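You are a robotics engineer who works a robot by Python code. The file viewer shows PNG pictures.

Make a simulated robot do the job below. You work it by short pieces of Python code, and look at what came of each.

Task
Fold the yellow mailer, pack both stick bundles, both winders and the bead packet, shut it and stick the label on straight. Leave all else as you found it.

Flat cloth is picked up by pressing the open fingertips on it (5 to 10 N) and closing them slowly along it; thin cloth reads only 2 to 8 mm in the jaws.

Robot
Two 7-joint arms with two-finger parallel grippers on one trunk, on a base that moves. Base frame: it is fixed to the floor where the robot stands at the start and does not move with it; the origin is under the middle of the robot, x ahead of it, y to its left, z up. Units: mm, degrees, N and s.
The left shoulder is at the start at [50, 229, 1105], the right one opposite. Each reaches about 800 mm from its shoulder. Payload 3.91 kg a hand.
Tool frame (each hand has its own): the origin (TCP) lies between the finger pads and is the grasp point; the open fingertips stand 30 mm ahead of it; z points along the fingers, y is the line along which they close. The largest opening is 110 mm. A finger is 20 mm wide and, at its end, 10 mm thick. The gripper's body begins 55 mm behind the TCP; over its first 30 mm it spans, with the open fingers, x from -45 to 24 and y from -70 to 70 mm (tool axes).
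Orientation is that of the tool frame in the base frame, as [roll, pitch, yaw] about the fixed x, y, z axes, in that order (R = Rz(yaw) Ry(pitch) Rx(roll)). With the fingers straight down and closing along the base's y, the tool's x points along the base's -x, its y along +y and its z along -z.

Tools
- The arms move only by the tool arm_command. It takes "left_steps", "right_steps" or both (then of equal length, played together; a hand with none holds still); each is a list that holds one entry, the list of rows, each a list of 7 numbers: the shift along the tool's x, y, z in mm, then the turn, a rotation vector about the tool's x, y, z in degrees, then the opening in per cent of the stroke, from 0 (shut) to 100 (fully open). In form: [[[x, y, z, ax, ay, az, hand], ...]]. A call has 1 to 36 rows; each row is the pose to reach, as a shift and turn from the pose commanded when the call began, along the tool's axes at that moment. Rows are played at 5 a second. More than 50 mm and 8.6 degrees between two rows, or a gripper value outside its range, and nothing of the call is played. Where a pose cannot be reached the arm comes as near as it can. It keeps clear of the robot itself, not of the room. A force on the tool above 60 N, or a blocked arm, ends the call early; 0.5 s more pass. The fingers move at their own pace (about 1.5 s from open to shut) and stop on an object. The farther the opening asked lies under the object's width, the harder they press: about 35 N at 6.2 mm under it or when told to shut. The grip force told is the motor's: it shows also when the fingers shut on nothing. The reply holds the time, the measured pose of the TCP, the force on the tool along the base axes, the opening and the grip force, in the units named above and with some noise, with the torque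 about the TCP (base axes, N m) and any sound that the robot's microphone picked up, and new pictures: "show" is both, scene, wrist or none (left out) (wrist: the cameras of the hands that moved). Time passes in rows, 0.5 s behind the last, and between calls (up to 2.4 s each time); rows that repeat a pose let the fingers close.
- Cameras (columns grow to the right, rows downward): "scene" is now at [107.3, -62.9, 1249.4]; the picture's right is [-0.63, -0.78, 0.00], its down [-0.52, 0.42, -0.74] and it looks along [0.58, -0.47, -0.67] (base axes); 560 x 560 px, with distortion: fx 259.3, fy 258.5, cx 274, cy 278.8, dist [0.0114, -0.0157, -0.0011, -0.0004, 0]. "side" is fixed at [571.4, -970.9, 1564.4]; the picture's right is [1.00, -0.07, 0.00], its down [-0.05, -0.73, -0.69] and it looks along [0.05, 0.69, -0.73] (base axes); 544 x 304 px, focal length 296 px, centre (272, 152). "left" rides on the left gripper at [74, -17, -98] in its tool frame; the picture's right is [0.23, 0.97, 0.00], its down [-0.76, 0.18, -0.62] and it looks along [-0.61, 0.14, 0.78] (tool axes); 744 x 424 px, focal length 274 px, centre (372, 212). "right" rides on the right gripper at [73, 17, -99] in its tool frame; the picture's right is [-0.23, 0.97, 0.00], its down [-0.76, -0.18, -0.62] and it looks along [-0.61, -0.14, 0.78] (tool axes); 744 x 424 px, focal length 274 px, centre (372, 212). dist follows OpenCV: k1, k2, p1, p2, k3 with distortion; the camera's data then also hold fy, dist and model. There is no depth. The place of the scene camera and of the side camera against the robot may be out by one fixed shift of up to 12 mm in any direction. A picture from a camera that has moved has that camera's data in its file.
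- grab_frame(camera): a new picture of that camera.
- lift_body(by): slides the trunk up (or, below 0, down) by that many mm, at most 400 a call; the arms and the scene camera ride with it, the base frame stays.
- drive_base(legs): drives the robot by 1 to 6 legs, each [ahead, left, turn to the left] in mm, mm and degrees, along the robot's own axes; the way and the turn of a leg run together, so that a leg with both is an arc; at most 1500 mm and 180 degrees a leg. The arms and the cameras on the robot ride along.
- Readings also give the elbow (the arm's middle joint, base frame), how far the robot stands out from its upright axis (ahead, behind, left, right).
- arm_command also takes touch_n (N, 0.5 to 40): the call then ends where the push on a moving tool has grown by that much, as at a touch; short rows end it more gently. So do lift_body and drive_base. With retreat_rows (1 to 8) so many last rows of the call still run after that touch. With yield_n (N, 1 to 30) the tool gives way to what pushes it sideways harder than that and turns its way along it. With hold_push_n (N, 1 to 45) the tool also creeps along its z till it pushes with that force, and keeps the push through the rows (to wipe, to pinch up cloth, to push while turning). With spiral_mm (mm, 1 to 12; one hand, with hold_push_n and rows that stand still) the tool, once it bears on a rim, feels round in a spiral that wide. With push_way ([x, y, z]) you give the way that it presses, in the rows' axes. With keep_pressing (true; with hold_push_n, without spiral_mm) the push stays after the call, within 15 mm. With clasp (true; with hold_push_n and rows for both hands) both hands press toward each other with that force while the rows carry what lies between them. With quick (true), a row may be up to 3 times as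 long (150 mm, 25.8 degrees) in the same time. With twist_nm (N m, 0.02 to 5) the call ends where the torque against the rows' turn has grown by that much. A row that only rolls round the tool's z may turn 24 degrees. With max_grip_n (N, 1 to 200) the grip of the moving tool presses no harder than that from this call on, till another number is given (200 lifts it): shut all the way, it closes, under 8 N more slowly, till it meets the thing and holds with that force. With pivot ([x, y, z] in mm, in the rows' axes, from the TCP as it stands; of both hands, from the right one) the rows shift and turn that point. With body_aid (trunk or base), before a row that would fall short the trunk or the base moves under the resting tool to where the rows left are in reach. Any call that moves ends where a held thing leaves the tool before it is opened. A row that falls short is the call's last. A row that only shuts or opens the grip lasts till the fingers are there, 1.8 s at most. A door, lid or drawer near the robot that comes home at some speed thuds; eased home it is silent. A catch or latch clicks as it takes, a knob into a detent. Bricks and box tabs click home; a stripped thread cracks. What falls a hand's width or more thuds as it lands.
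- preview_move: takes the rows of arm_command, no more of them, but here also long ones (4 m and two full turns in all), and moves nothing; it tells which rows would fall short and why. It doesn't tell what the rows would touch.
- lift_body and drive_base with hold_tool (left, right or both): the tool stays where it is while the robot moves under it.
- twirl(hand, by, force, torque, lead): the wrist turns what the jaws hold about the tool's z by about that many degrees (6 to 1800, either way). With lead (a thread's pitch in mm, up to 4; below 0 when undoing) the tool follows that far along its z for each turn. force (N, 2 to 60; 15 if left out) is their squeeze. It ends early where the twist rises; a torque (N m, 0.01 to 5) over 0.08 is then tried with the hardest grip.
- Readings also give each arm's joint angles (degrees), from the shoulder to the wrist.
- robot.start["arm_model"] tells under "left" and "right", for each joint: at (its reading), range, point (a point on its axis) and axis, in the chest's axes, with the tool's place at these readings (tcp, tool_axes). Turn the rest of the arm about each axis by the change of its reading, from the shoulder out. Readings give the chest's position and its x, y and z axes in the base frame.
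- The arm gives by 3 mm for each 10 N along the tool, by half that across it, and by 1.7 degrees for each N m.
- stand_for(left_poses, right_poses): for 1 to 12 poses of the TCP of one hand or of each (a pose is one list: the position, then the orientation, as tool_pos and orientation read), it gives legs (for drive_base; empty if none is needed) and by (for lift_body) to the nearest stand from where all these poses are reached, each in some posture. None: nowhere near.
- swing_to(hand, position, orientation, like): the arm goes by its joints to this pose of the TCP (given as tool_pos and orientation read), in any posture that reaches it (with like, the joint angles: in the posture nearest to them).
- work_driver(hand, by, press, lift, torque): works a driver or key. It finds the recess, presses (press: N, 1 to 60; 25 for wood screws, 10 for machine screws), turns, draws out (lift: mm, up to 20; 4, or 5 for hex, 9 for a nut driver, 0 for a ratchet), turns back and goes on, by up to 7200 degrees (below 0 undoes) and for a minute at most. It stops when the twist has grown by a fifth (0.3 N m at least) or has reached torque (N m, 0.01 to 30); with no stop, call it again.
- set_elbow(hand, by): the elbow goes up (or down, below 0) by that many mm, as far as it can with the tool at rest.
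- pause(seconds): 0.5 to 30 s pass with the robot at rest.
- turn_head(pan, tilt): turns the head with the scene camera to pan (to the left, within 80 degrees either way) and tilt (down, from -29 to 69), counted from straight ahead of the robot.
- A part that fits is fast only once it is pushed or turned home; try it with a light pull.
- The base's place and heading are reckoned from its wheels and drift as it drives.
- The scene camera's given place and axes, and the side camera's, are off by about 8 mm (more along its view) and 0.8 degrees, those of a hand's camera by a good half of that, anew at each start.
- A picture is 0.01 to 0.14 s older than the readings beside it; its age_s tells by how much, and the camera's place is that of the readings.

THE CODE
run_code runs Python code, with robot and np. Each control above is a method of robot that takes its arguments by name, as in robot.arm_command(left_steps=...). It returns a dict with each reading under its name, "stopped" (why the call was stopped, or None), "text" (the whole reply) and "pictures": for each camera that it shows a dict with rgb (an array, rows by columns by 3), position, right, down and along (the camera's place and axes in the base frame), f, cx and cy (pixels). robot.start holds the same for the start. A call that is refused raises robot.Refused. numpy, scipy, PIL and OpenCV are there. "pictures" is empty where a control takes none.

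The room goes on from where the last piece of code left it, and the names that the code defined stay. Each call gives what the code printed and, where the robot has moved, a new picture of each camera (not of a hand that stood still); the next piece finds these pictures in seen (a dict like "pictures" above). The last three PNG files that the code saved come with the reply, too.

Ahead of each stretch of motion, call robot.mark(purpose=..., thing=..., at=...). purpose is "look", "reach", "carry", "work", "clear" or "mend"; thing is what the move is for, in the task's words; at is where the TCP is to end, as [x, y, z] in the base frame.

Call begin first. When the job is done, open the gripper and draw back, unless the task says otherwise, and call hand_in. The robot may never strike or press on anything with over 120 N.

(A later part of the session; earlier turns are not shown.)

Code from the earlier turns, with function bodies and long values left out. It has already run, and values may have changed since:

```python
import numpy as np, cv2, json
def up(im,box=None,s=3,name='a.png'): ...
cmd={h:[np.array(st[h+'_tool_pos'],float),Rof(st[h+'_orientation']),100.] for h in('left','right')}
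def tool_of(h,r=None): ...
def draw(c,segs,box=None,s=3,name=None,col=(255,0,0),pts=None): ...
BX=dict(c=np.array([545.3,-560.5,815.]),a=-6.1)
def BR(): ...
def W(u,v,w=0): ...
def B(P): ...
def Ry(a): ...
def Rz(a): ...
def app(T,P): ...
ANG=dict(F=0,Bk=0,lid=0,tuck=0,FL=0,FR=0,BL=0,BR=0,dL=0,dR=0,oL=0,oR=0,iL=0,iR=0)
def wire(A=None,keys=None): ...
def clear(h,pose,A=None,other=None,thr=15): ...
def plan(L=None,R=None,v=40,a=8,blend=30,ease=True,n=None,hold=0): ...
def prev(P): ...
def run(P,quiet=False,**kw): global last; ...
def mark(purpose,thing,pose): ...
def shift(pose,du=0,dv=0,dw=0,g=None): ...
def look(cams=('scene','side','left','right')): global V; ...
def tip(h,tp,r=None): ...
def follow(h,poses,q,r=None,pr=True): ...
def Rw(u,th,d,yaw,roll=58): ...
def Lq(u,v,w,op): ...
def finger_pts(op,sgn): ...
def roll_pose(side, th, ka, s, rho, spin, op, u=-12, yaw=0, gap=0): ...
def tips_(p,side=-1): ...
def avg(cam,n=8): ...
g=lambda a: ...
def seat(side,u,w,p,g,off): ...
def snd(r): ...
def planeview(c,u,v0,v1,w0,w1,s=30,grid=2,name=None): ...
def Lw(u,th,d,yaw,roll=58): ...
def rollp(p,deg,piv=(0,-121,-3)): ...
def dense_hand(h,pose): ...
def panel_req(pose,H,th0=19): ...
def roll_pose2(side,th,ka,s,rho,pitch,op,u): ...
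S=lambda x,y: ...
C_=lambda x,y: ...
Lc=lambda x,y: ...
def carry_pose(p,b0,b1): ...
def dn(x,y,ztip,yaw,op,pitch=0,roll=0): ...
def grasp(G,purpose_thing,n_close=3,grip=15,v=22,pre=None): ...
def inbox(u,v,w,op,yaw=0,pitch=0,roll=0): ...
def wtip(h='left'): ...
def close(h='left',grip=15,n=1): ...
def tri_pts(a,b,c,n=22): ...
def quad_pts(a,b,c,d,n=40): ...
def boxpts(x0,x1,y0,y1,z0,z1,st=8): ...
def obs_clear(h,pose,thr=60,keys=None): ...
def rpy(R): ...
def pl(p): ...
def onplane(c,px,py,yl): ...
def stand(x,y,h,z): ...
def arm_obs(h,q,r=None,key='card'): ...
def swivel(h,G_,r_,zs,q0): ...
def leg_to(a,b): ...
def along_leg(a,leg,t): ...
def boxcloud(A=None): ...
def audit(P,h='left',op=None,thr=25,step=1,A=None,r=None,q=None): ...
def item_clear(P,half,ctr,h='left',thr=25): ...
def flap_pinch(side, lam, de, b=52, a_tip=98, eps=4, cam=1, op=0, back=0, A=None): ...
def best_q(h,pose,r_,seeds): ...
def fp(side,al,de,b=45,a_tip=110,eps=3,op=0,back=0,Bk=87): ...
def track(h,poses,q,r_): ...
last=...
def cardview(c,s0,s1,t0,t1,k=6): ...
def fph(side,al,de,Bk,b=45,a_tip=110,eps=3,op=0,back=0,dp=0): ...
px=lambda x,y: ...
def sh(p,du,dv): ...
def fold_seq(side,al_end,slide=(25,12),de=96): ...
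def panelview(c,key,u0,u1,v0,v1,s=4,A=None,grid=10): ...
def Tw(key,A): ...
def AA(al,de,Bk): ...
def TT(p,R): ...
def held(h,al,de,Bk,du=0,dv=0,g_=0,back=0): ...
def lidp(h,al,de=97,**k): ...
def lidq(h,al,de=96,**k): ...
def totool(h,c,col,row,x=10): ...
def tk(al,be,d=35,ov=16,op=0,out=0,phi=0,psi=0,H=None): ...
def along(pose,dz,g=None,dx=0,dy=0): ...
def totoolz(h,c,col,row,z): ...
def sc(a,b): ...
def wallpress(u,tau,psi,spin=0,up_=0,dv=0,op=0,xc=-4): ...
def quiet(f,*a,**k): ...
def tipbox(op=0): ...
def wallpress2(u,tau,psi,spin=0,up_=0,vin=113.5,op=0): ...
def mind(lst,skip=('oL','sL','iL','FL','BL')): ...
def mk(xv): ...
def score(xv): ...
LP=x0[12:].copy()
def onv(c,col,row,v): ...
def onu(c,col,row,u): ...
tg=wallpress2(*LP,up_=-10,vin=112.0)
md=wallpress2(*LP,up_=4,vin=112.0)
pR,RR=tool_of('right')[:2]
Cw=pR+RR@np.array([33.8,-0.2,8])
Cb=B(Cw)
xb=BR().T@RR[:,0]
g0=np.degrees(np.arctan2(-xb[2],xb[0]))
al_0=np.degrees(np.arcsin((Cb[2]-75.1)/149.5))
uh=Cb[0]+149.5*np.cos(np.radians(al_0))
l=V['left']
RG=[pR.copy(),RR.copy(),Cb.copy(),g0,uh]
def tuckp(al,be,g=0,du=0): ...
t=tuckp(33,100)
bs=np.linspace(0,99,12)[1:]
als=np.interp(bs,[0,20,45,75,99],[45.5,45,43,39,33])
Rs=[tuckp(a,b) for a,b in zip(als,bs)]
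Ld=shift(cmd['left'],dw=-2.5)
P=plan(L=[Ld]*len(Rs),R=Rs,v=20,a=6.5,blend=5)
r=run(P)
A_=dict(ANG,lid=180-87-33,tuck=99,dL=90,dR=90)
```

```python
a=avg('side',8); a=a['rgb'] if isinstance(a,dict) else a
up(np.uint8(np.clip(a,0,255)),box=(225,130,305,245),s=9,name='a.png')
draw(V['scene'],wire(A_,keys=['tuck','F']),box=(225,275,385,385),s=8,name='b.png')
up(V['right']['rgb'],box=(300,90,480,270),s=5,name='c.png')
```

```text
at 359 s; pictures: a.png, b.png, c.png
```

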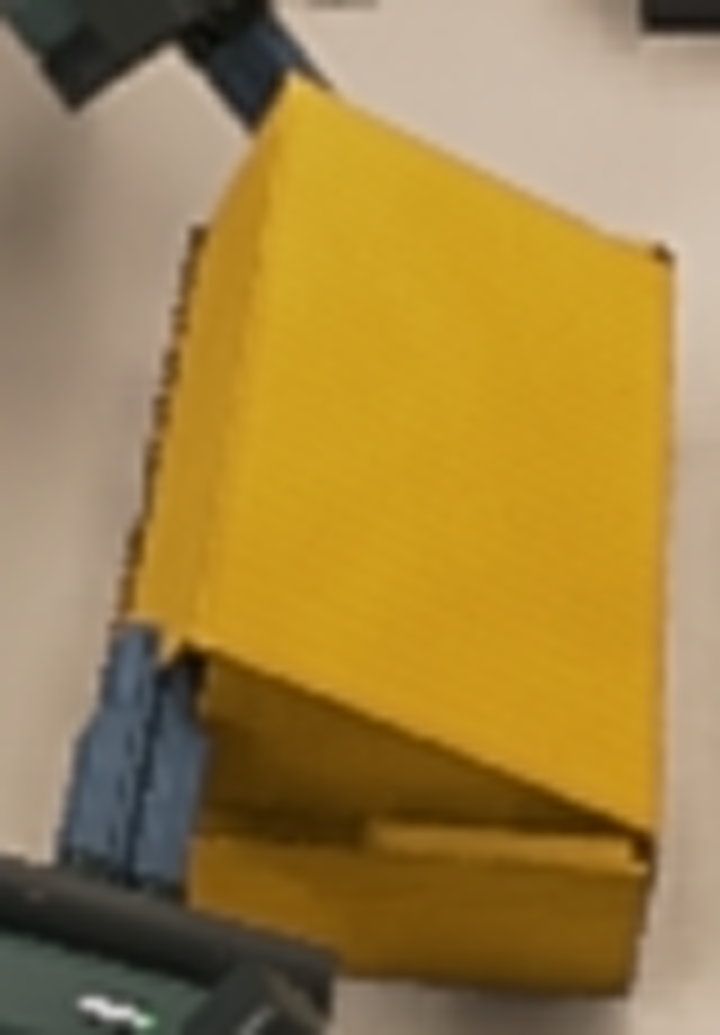

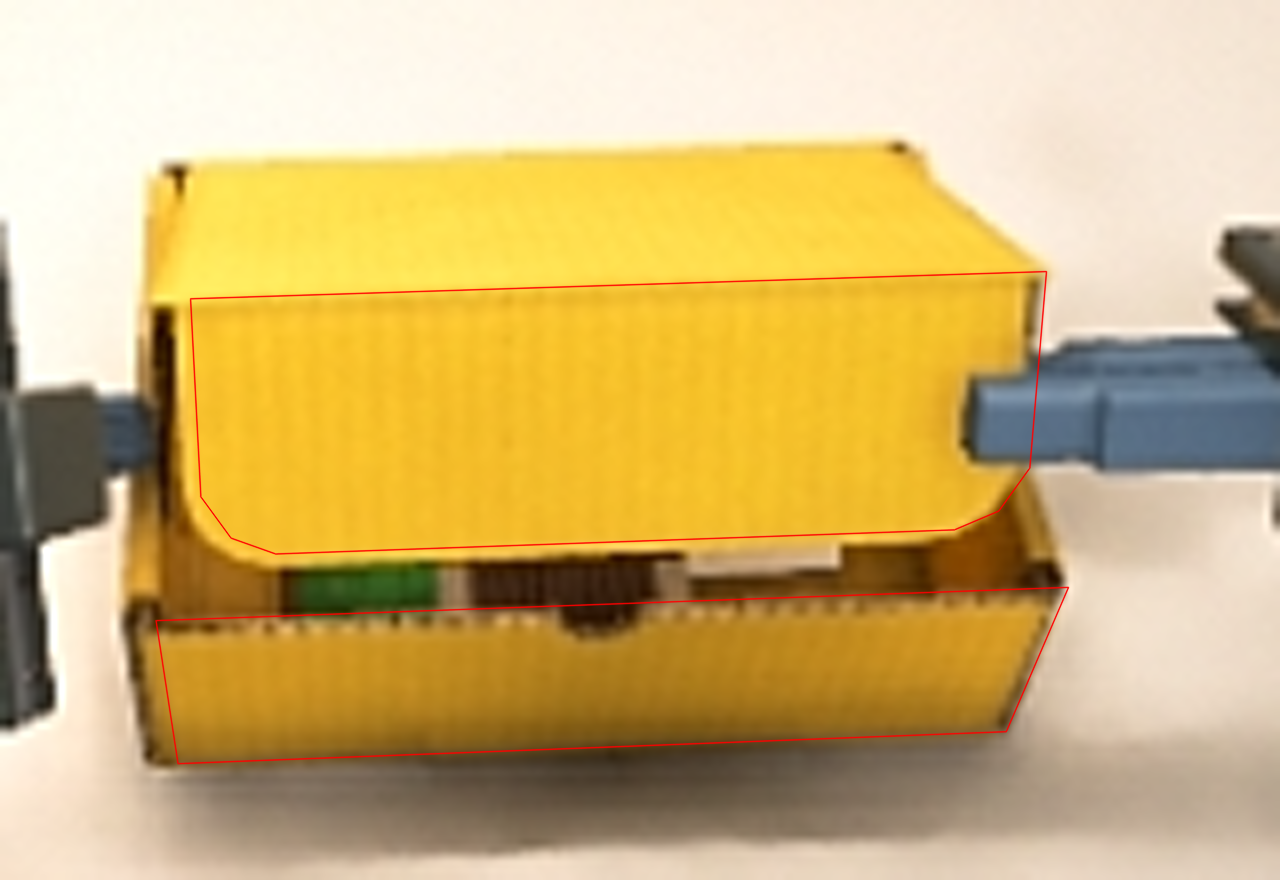

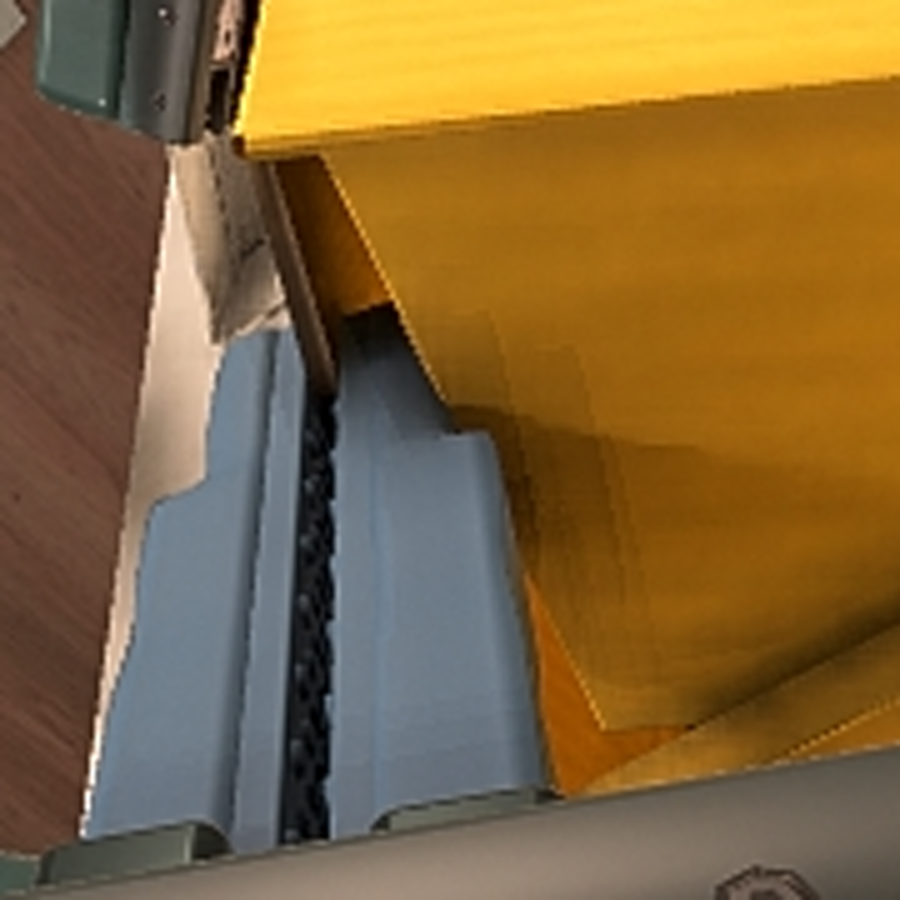

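```python
Rs=[tuckp(30,100),tuckp(27,100),tuckp(24,99),tuckp(21.5,96)]
P=plan(R=Rs,v=6,a=3,blend=3,ease=False)
print(len(P['right']))
mark('work','tuck the flap of the yellow mailer in',Rs[-1])
r=run(P,touch_n=9); snd(r)
look(['scene','side','left','right'])
up(V['scene']['rgb'],box=(225,275,385,385),s=8,name='b.png')
up(V['left']['rgb'],box=(160,10,500,270),s=4,name='a.png')
up(V['side']['rgb'],box=(225,130,305,245),s=9,name='c.png')
```

```text
5
t 361.0 stopped: None
  | right joints allow a turn about the tool's z of: [310.0, -100.0]
  left box [-44.6 136.6 102.1] err [-0.7  0.7  2.5] 0.2 F [ 1.6 -1.   6.2] T [-0.12 -0.11  0.05] op 0.0 gf 27.6 
  right box [ -70.2 -115.3   96.3] err [-1.4 -0.5 -0.9] 0.2 F [0.9 0.1 0.7] T [ 0.1   0.18 -0.06] op 1.9 gf 35.0 q [  35.   64.  -68.   83.   -5.   67. -109.]
SOUND: []
at 361 s; pictures: scene, right, side, b.png, a.png, c.png
```

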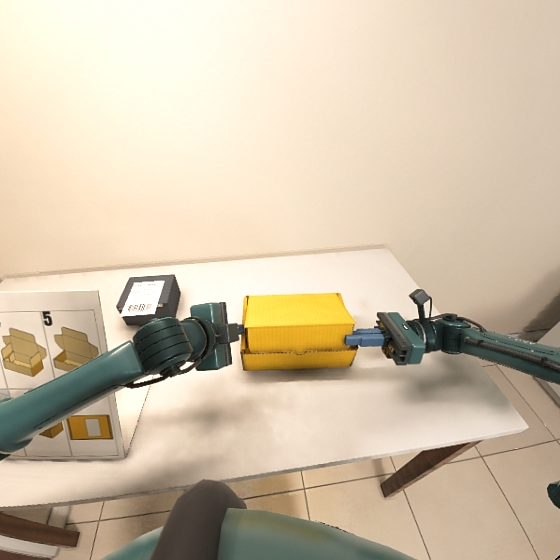

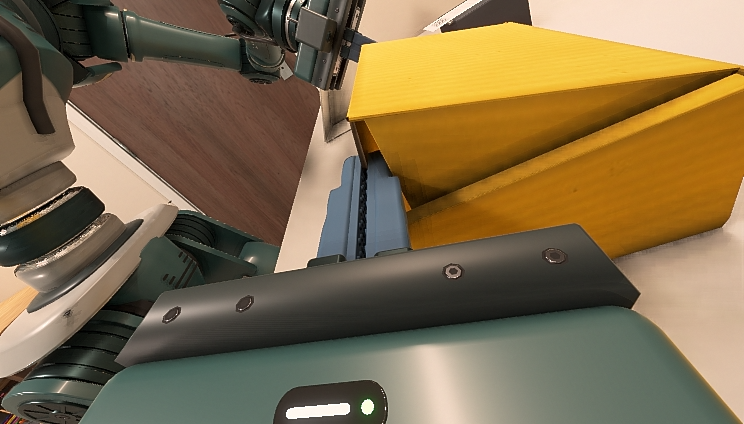

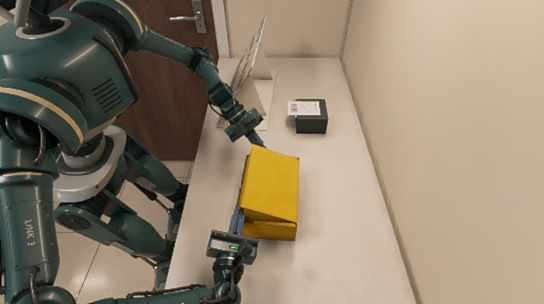

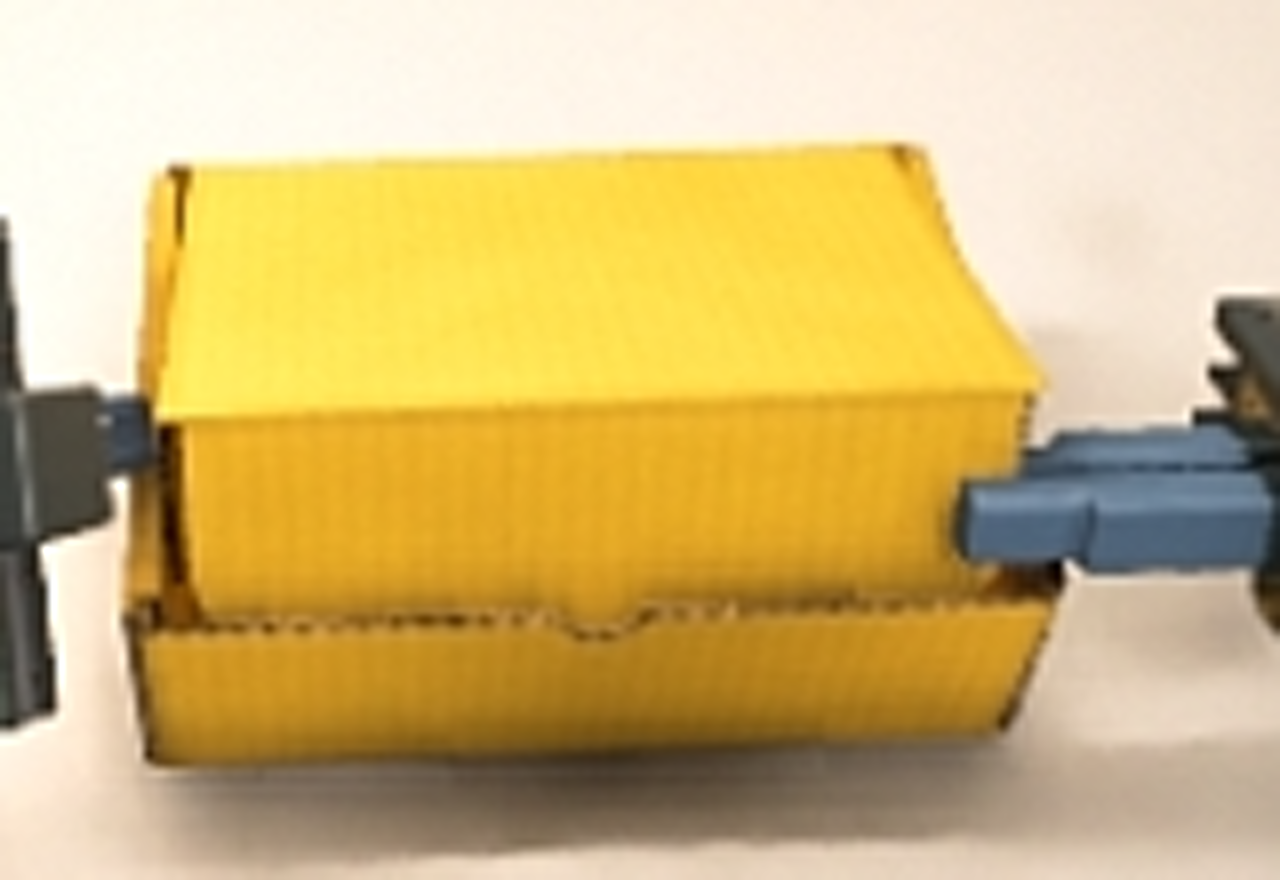

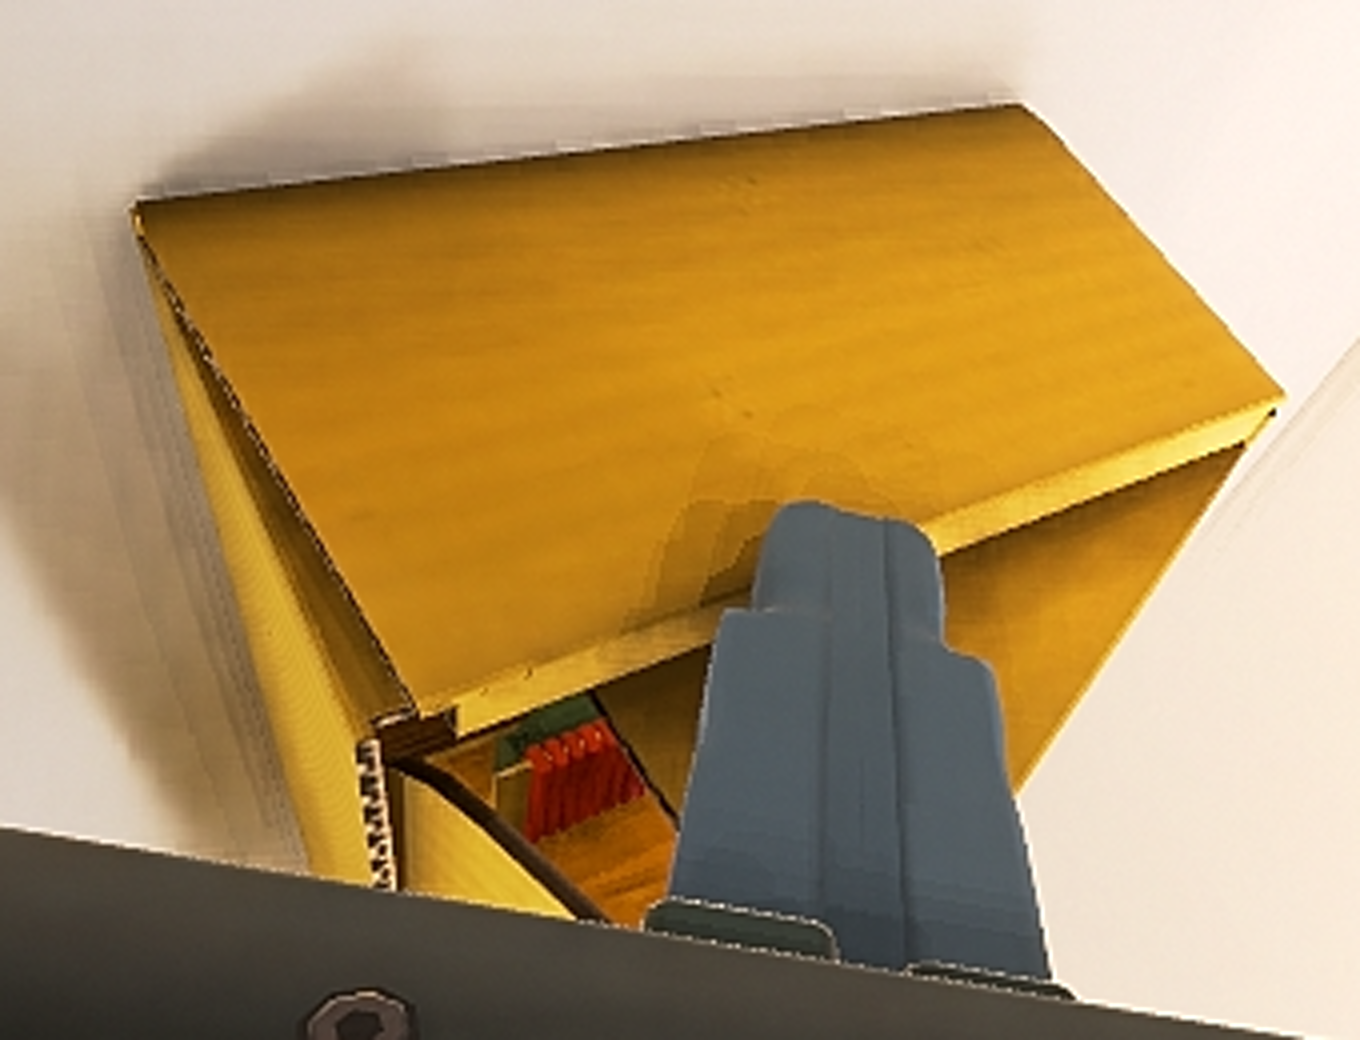

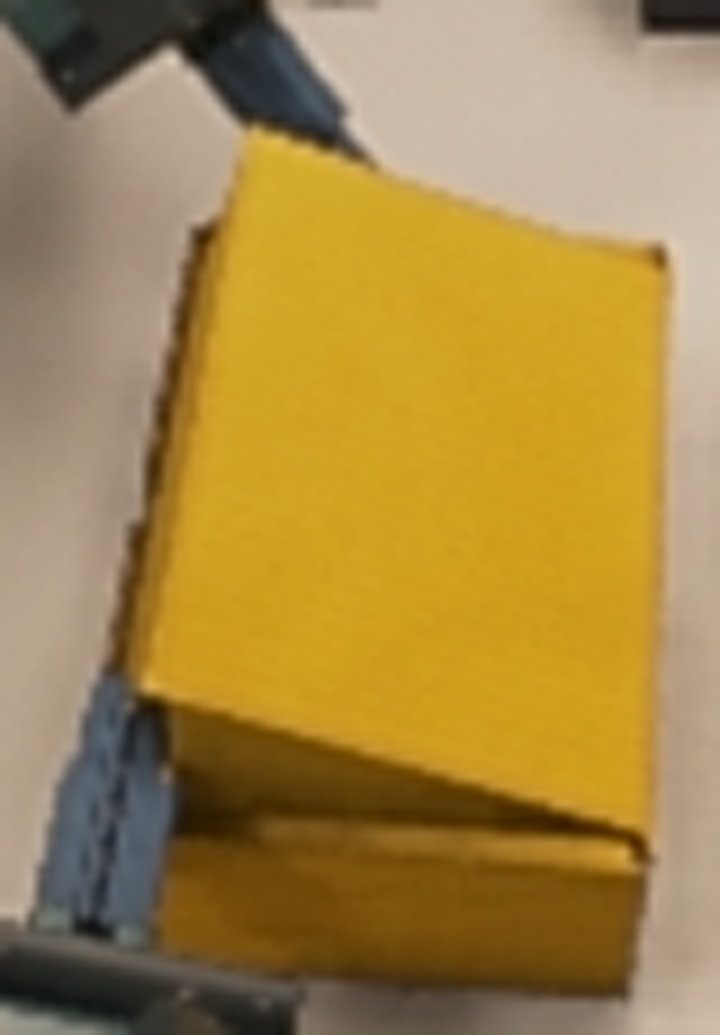

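```python
def tipdown(u,v,w,tau,psi,spin=0,op=0):
    t=np.radians(tau); ps=np.radians(psi)
    z=np.array([np.sin(ps),-np.sin(t)*np.cos(ps),-np.cos(t)*np.cos(ps)])
    x=np.array([0,np.cos(t),-np.sin(t)])
    Rb=np.column_stack([x,np.cross(z,x),z])@Rz(spin)
    pts=np.array([[a,b,30] for a in (-9,9) for b in (-8-op/2,8+op/2)])@Rb.T
    c=Rb@[0,0,30]
    return [W(u-c[0],v-c[1],w-pts[:,2].min()),BR()@Rb,op/1.1]
A_=dict(ANG,lid=180-87-21.5,tuck=95,dL=90,dR=90)
cl=cmd['left']
w1=shift(cl,du=0,dv=4,dw=22)
w2=tipdown(-22,112,140,24,26,15)
w3=tipdown(-25,25,137,20,18,20)
w4=tipdown(-25,12,124,20,18,20)
P=plan(L=[w1,w2,w3,w4],v=30,a=7,blend=18)
audit(P,'left',A=A_,thr=25)
print(prev(P))
follow('left',[w1,w2,w3,w4,tipdown(-35,12,76,20,18,20)],np.array(last['left_joint angles']))
```

```text
0 [ 595 -340  913] [  45   30  -67  115 -153   63  156]  elb 1012.0 [159, 95] 184 [] []
1 [ 595 -342  935] [  49   29  -66  115 -146   68  154]  elb 1027.0 [152, 98] 197 [] []
2 [ 596 -350  957] [  55   26  -64  111 -135   74  149]  elb 1047.0 [141, 96] 213 [] []
3 [ 593 -371  968] [  60   21  -65  106 -129   79  146]  elb 1061.0 [127, 95] 218 [] []
4 [ 587 -400  967] [  62   15  -66  102 -128   82  145]  elb 1066.0 [116, 94] 212 [] []
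5 [ 582 -428  965] [  64   10  -68   96 -127   83  143]  elb 1073.0 [108, 93] 207 [] []
6 [ 579 -447  958] [  64    6  -69   93 -127   83  143]  elb 1073.0 [105, 93] 198 [] []
7 [ 578 -453  952] [  64    5  -70   92 -127   82  143]  elb 1071.0 [104, 93] 192 [] ['f-1/lid 4']
8 rows: every row is in reach
every row is in reach
[-44. 140. 122.] [  46.   31.  -66.  116. -152.   64.  156.] 0.0 elbow [ 375.   44. 1016.] [160, 98, 123]
[-35. 123. 171.] [  58.   24.  -63.  109. -130.   78.  146.] 0.0 elbow [ 422.   10. 1056.] [135, 95, 143]
[-34.  35. 169.] [  64.    7.  -68.   94. -126.   84.  142.] 0.0 elbow [ 450.  -81. 1073.] [106, 94, 233]
[-34.  22. 156.] [  63.    5.  -69.   92. -128.   83.  143.] 0.0 elbow [ 448.  -92. 1068.] [103, 93, 242]
[-44.  22. 108.] [  59.    6.  -72.   92. -132.   78.  143.] 0.0 elbow [ 435.  -85. 1045.] [104, 89, 234]
at 361 s; pictures: scene, side
```

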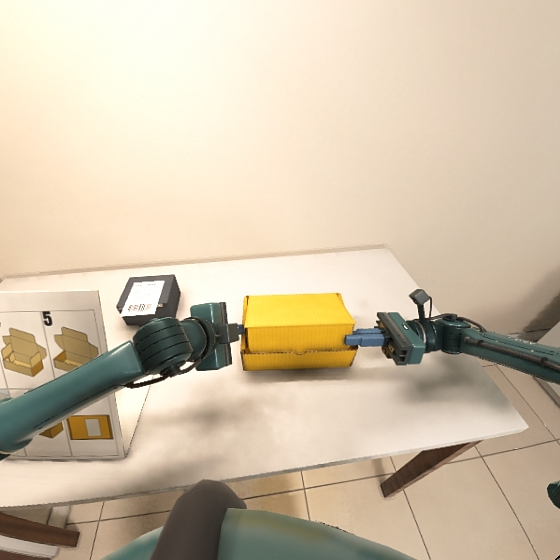

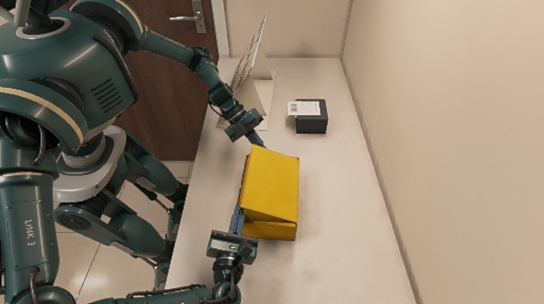

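```python
w2=tipdown(-30,114,143,24,26,15)
w3=tipdown(-38,28,141,20,18,20)
w4=tipdown(-38,10,128,20,18,20)
P=plan(L=[w1,w2,w3,w4],v=28,a=7,blend=16)
audit(P,'left',A=A_,thr=25)
mark('reach','lid of the yellow mailer',w4)
r=run(P)
look(['scene','side','left','right'])
up(V['scene']['rgb'],box=(205,255,405,395),s=6,name='b.png')
up(V['side']['rgb'],box=(205,110,325,260),s=7,name='c.png')
```

```text
0 [ 595 -340  912] [  45   30  -67  114 -153   63  156]  elb 1011.0 [159, 95] 183 [] []
1 [ 594 -340  931] [  48   30  -66  115 -148   67  155]  elb 1023.0 [155, 99] 196 [] []
2 [ 591 -346  953] [  54   28  -65  114 -138   73  151]  elb 1042.0 [145, 100] 212 [] []
3 [ 587 -358  971] [  59   24  -64  110 -130   79  148]  elb 1058.0 [134, 100] 226 [] []
4 [ 581 -382  971] [  61   19  -65  107 -128   82  147]  elb 1063.0 [123, 99] 221 [] []
5 [ 575 -407  970] [  63   14  -67  103 -127   83  146]  elb 1068.0 [114, 98] 217 [] []
6 [ 569 -431  968] [  64    9  -68   98 -126   85  145]  elb 1073.0 [108, 97] 211 [] []
7 [ 566 -447  960] [  64    7  -69   96 -127   84  145]  elb 1072.0 [105, 96] 203 [] []
8 [ 565 -453  956] [  64    6  -70   95 -128   84  145]  elb 1070.0 [104, 96] 198 [] ['f-1/lid 4']
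t 363.2 stopped: None
  | left joints allow a turn about the tool's z of: [330.0, -50.0]
  left box [-47.4  20.  159.2] err [-0.2  0.3 -0.7] 0.5 F [-0.4  0.  -0.3] T [-0.01 -0.03 -0.01] op 0.0 gf 27.3 q [  64.    6.  -71.   94. -127.   83.  146.]
  right box [ -70.3 -115.2   96.1] err [-1.5 -0.4 -1.1] 0.4 F [ 0.5 -0.2  0.2] T [ 0.04  0.15 -0.01] op 1.9 gf 34.9
at 363 s; pictures: scene, left, side, b.png, c.png
```

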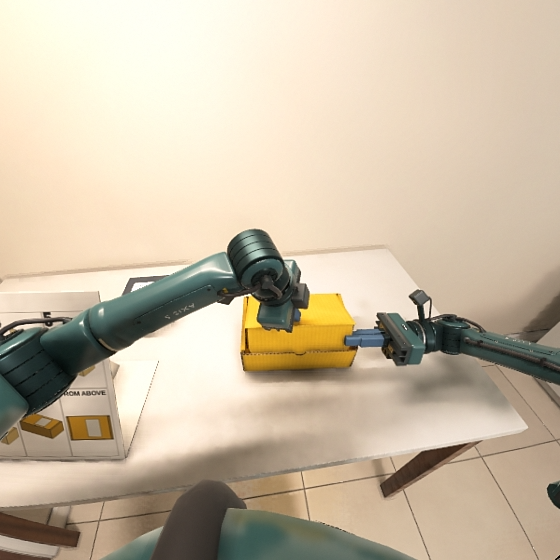

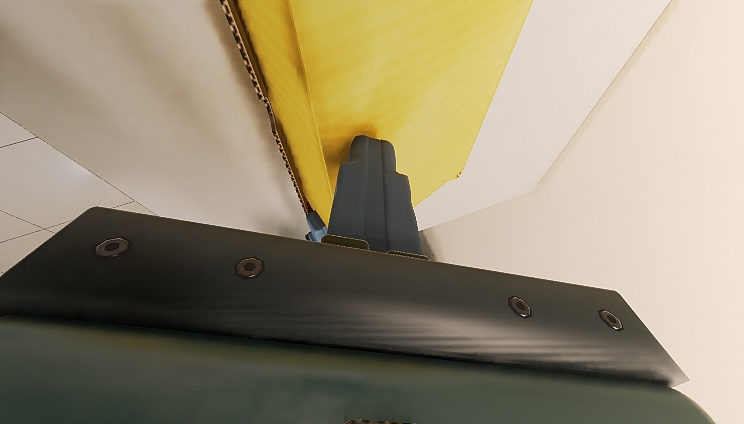

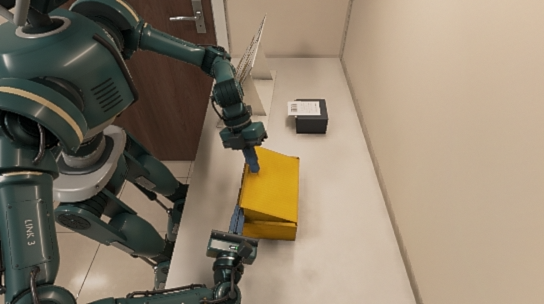

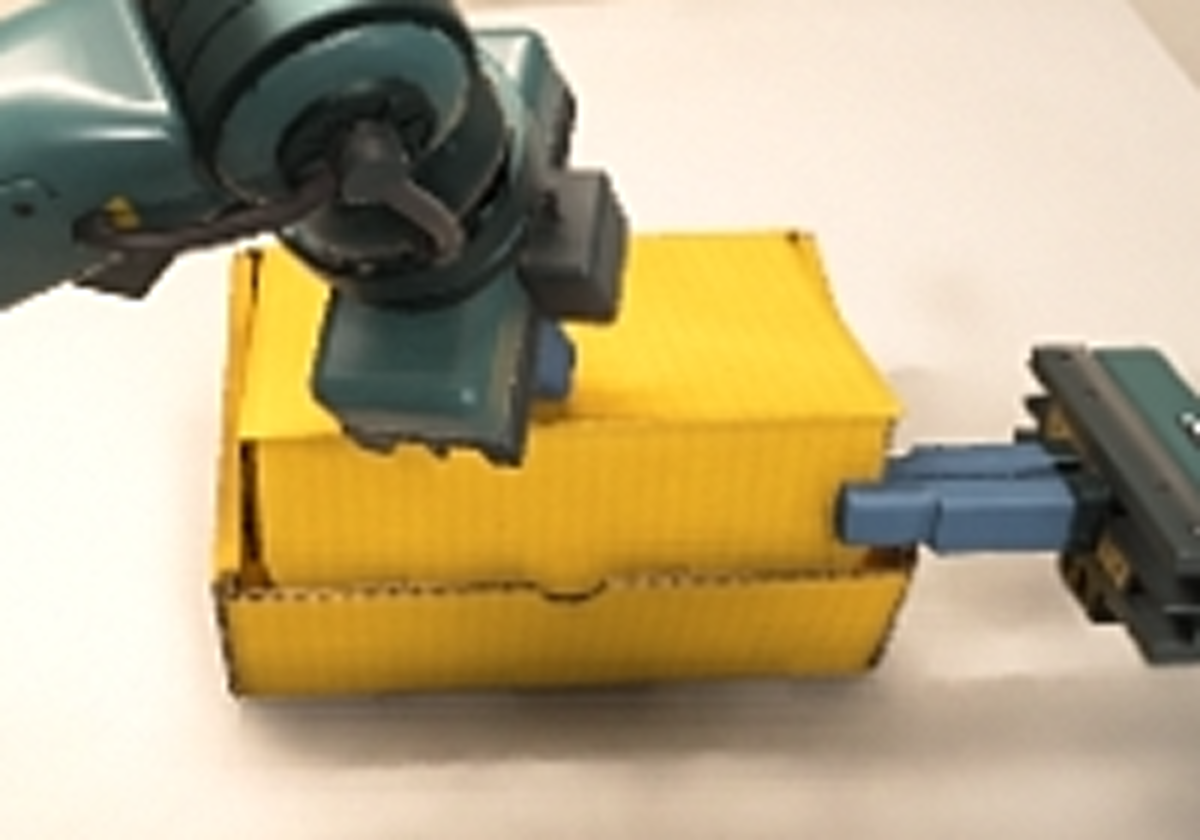

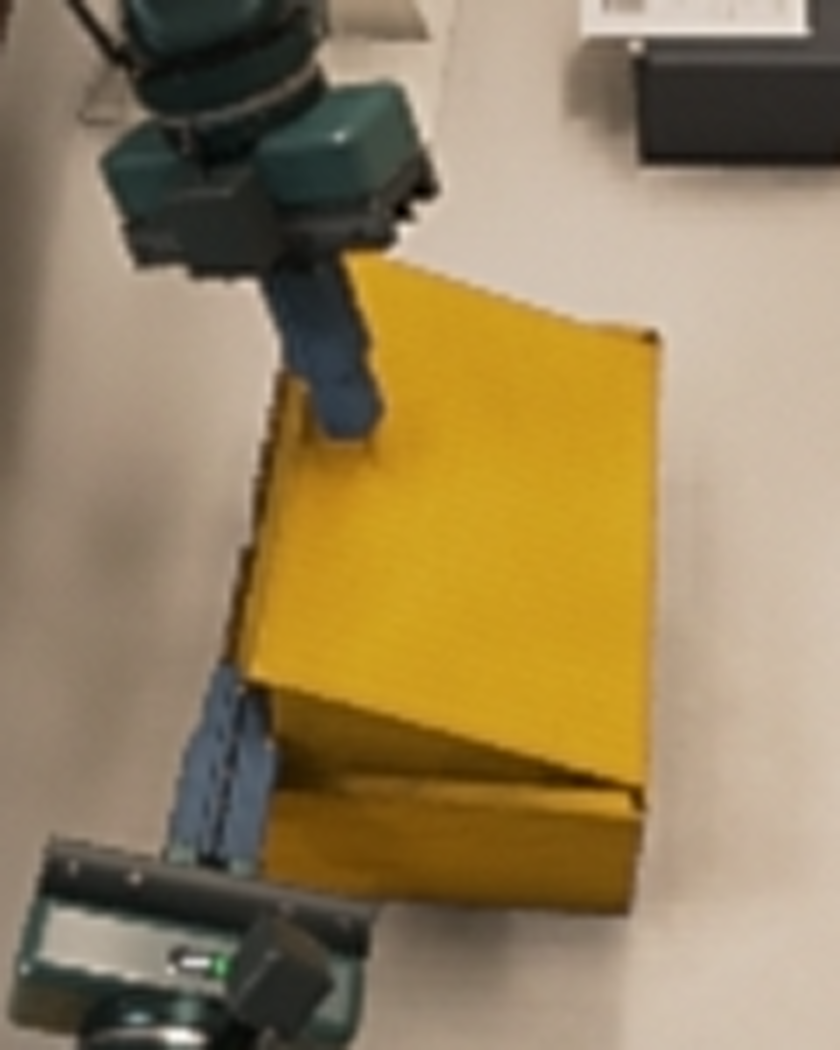

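```python
cr=cmd['right']
r0=along([cr[0],cr[1],0],0,g=8,dy=-2.5)
r1=along(r0,-30,g=10,dy=-1)
r2=shift(along(r0,-62,g=14),du=-6,dw=14)
mark('clear','tuck flap of the yellow mailer',r2)
P=plan(R=[r1,r2],v=22,a=8,blend=10)
P['right']=[r0,r0]+list(P['right'])
r=run(P); snd(r)
look(['scene','side','right'])
up(V['scene']['rgb'],box=(205,255,405,395),s=6,name='b.png')
```

```text
t 365.3 stopped: None
  | right joints allow a turn about the tool's z of: [300.0, -70.0]
  left box [-47.8  20.  159.4] err [-0.6  0.2 -0.5] 0.5 F [-0.1 -0.2  1.5] T [ 0.    0.   -0.01] op 0.0 gf 27.8 
  right box [ -77.3 -176.7  110.2] err [-0.3  0.1 -1.2] 0.5 F [ 0.4  0.9 -0.1] T [0.03 0.   0.05] op 16.1 gf 0.1 q [  33.   69.  -66.   79.   -4.   76. -109.]
SOUND: []
at 365 s; pictures: scene, right, side, b.png
```

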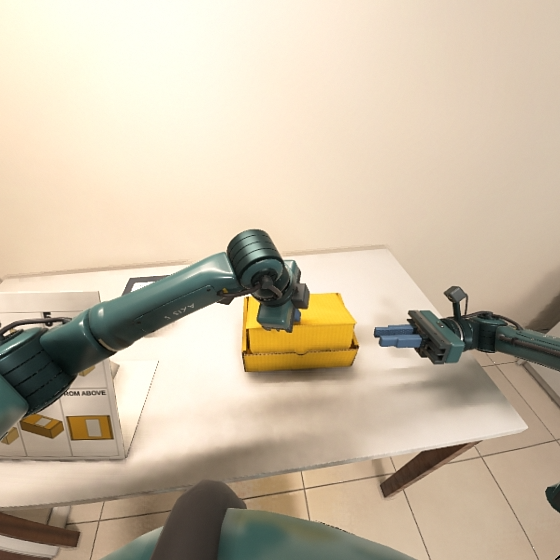

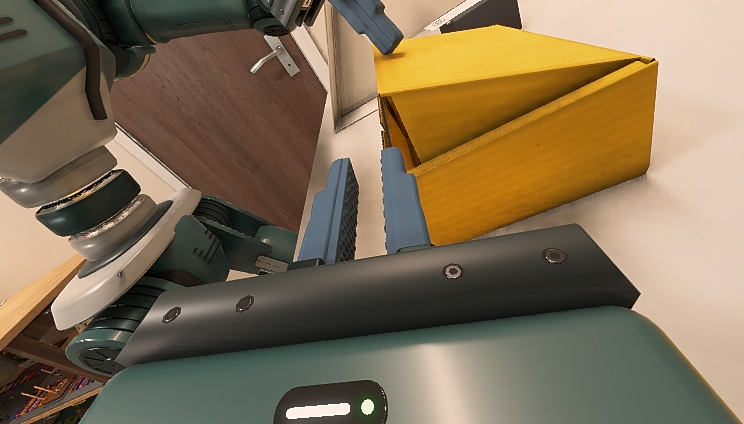

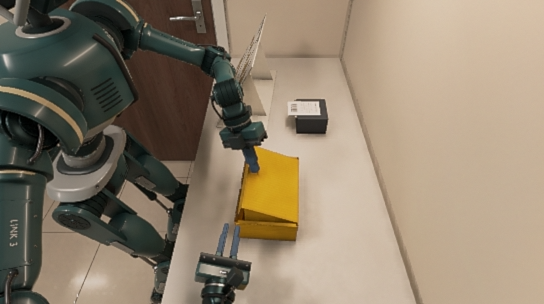

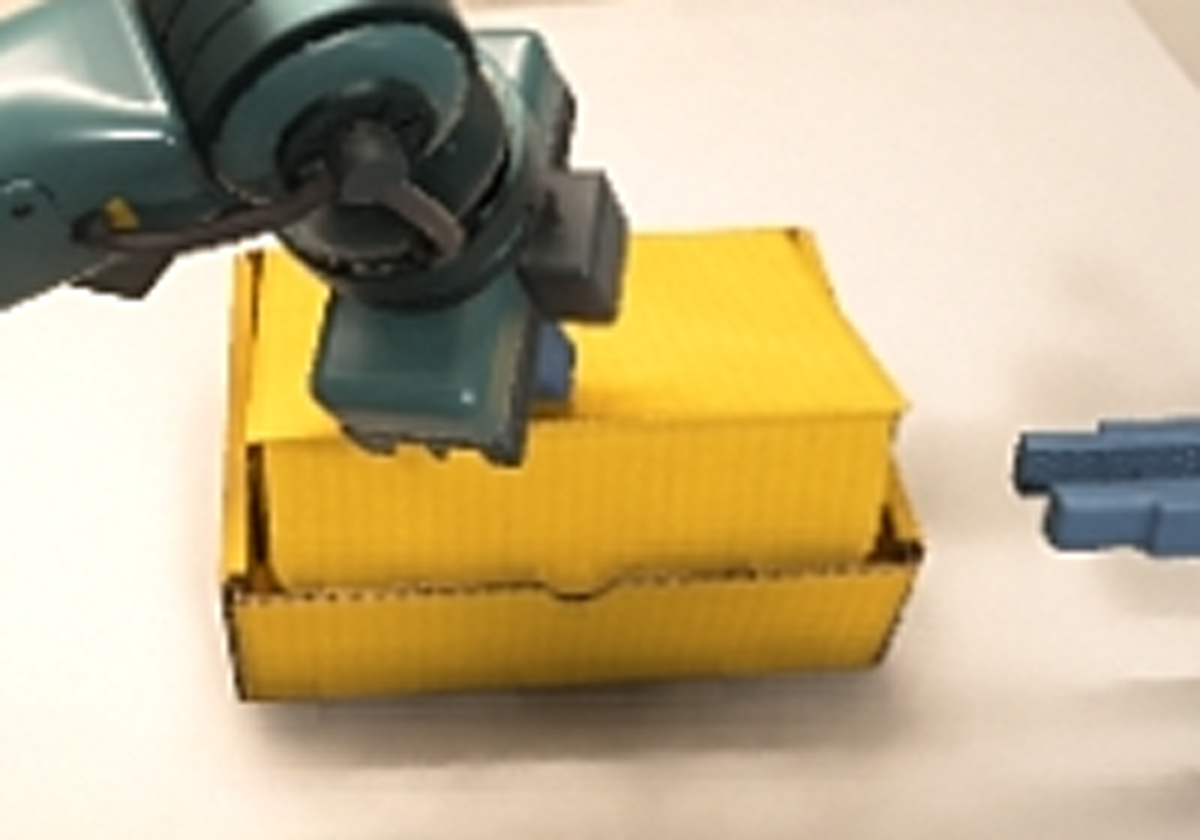

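```python
Ls=[tipdown(u,10,w,20,18,20) for u,w in [(-40,118),(-43,105),(-45.5,90),(-46.5,78),(-46.5,68)]]
P=plan(L=Ls,v=5,a=3,blend=3,ease=False)
print(len(P['left']))
mark('work','shut the lid of the yellow mailer',Ls[-2])
r=run(P,touch_n=15); snd(r)
print(tip('left',[0,0,30]))
look(['scene','side','right','left'])
up(V['scene']['rgb'],box=(205,255,405,395),s=6,name='b.png')
up(V['right']['rgb'],box=(330,0,700,260),s=4,name='a.png')
```

```text
13
t 368.2 stopped: None
  | left joints allow a turn about the tool's z of: [340.0, -50.0]
  left box [-55.9  20.4 103.4] err [-0.1  0.6  3.5] 0.3 F [-0.7  2.6 10.2] T [0.09 0.02 0.  ] op 0.0 gf 27.2 q [  58.    7.  -74.   94. -133.   78.  145.]
  right box [ -77.9 -176.4  110.7] err [-0.8  0.4 -0.7] 0.5 F [0.2 0.4 0.8] T [-0.    0.03  0.  ] op 16.1 gf 0.1 
SOUND: []
[-46.6  10.7  76.6]
at 368 s; pictures: scene, left, side, b.png, a.png
```

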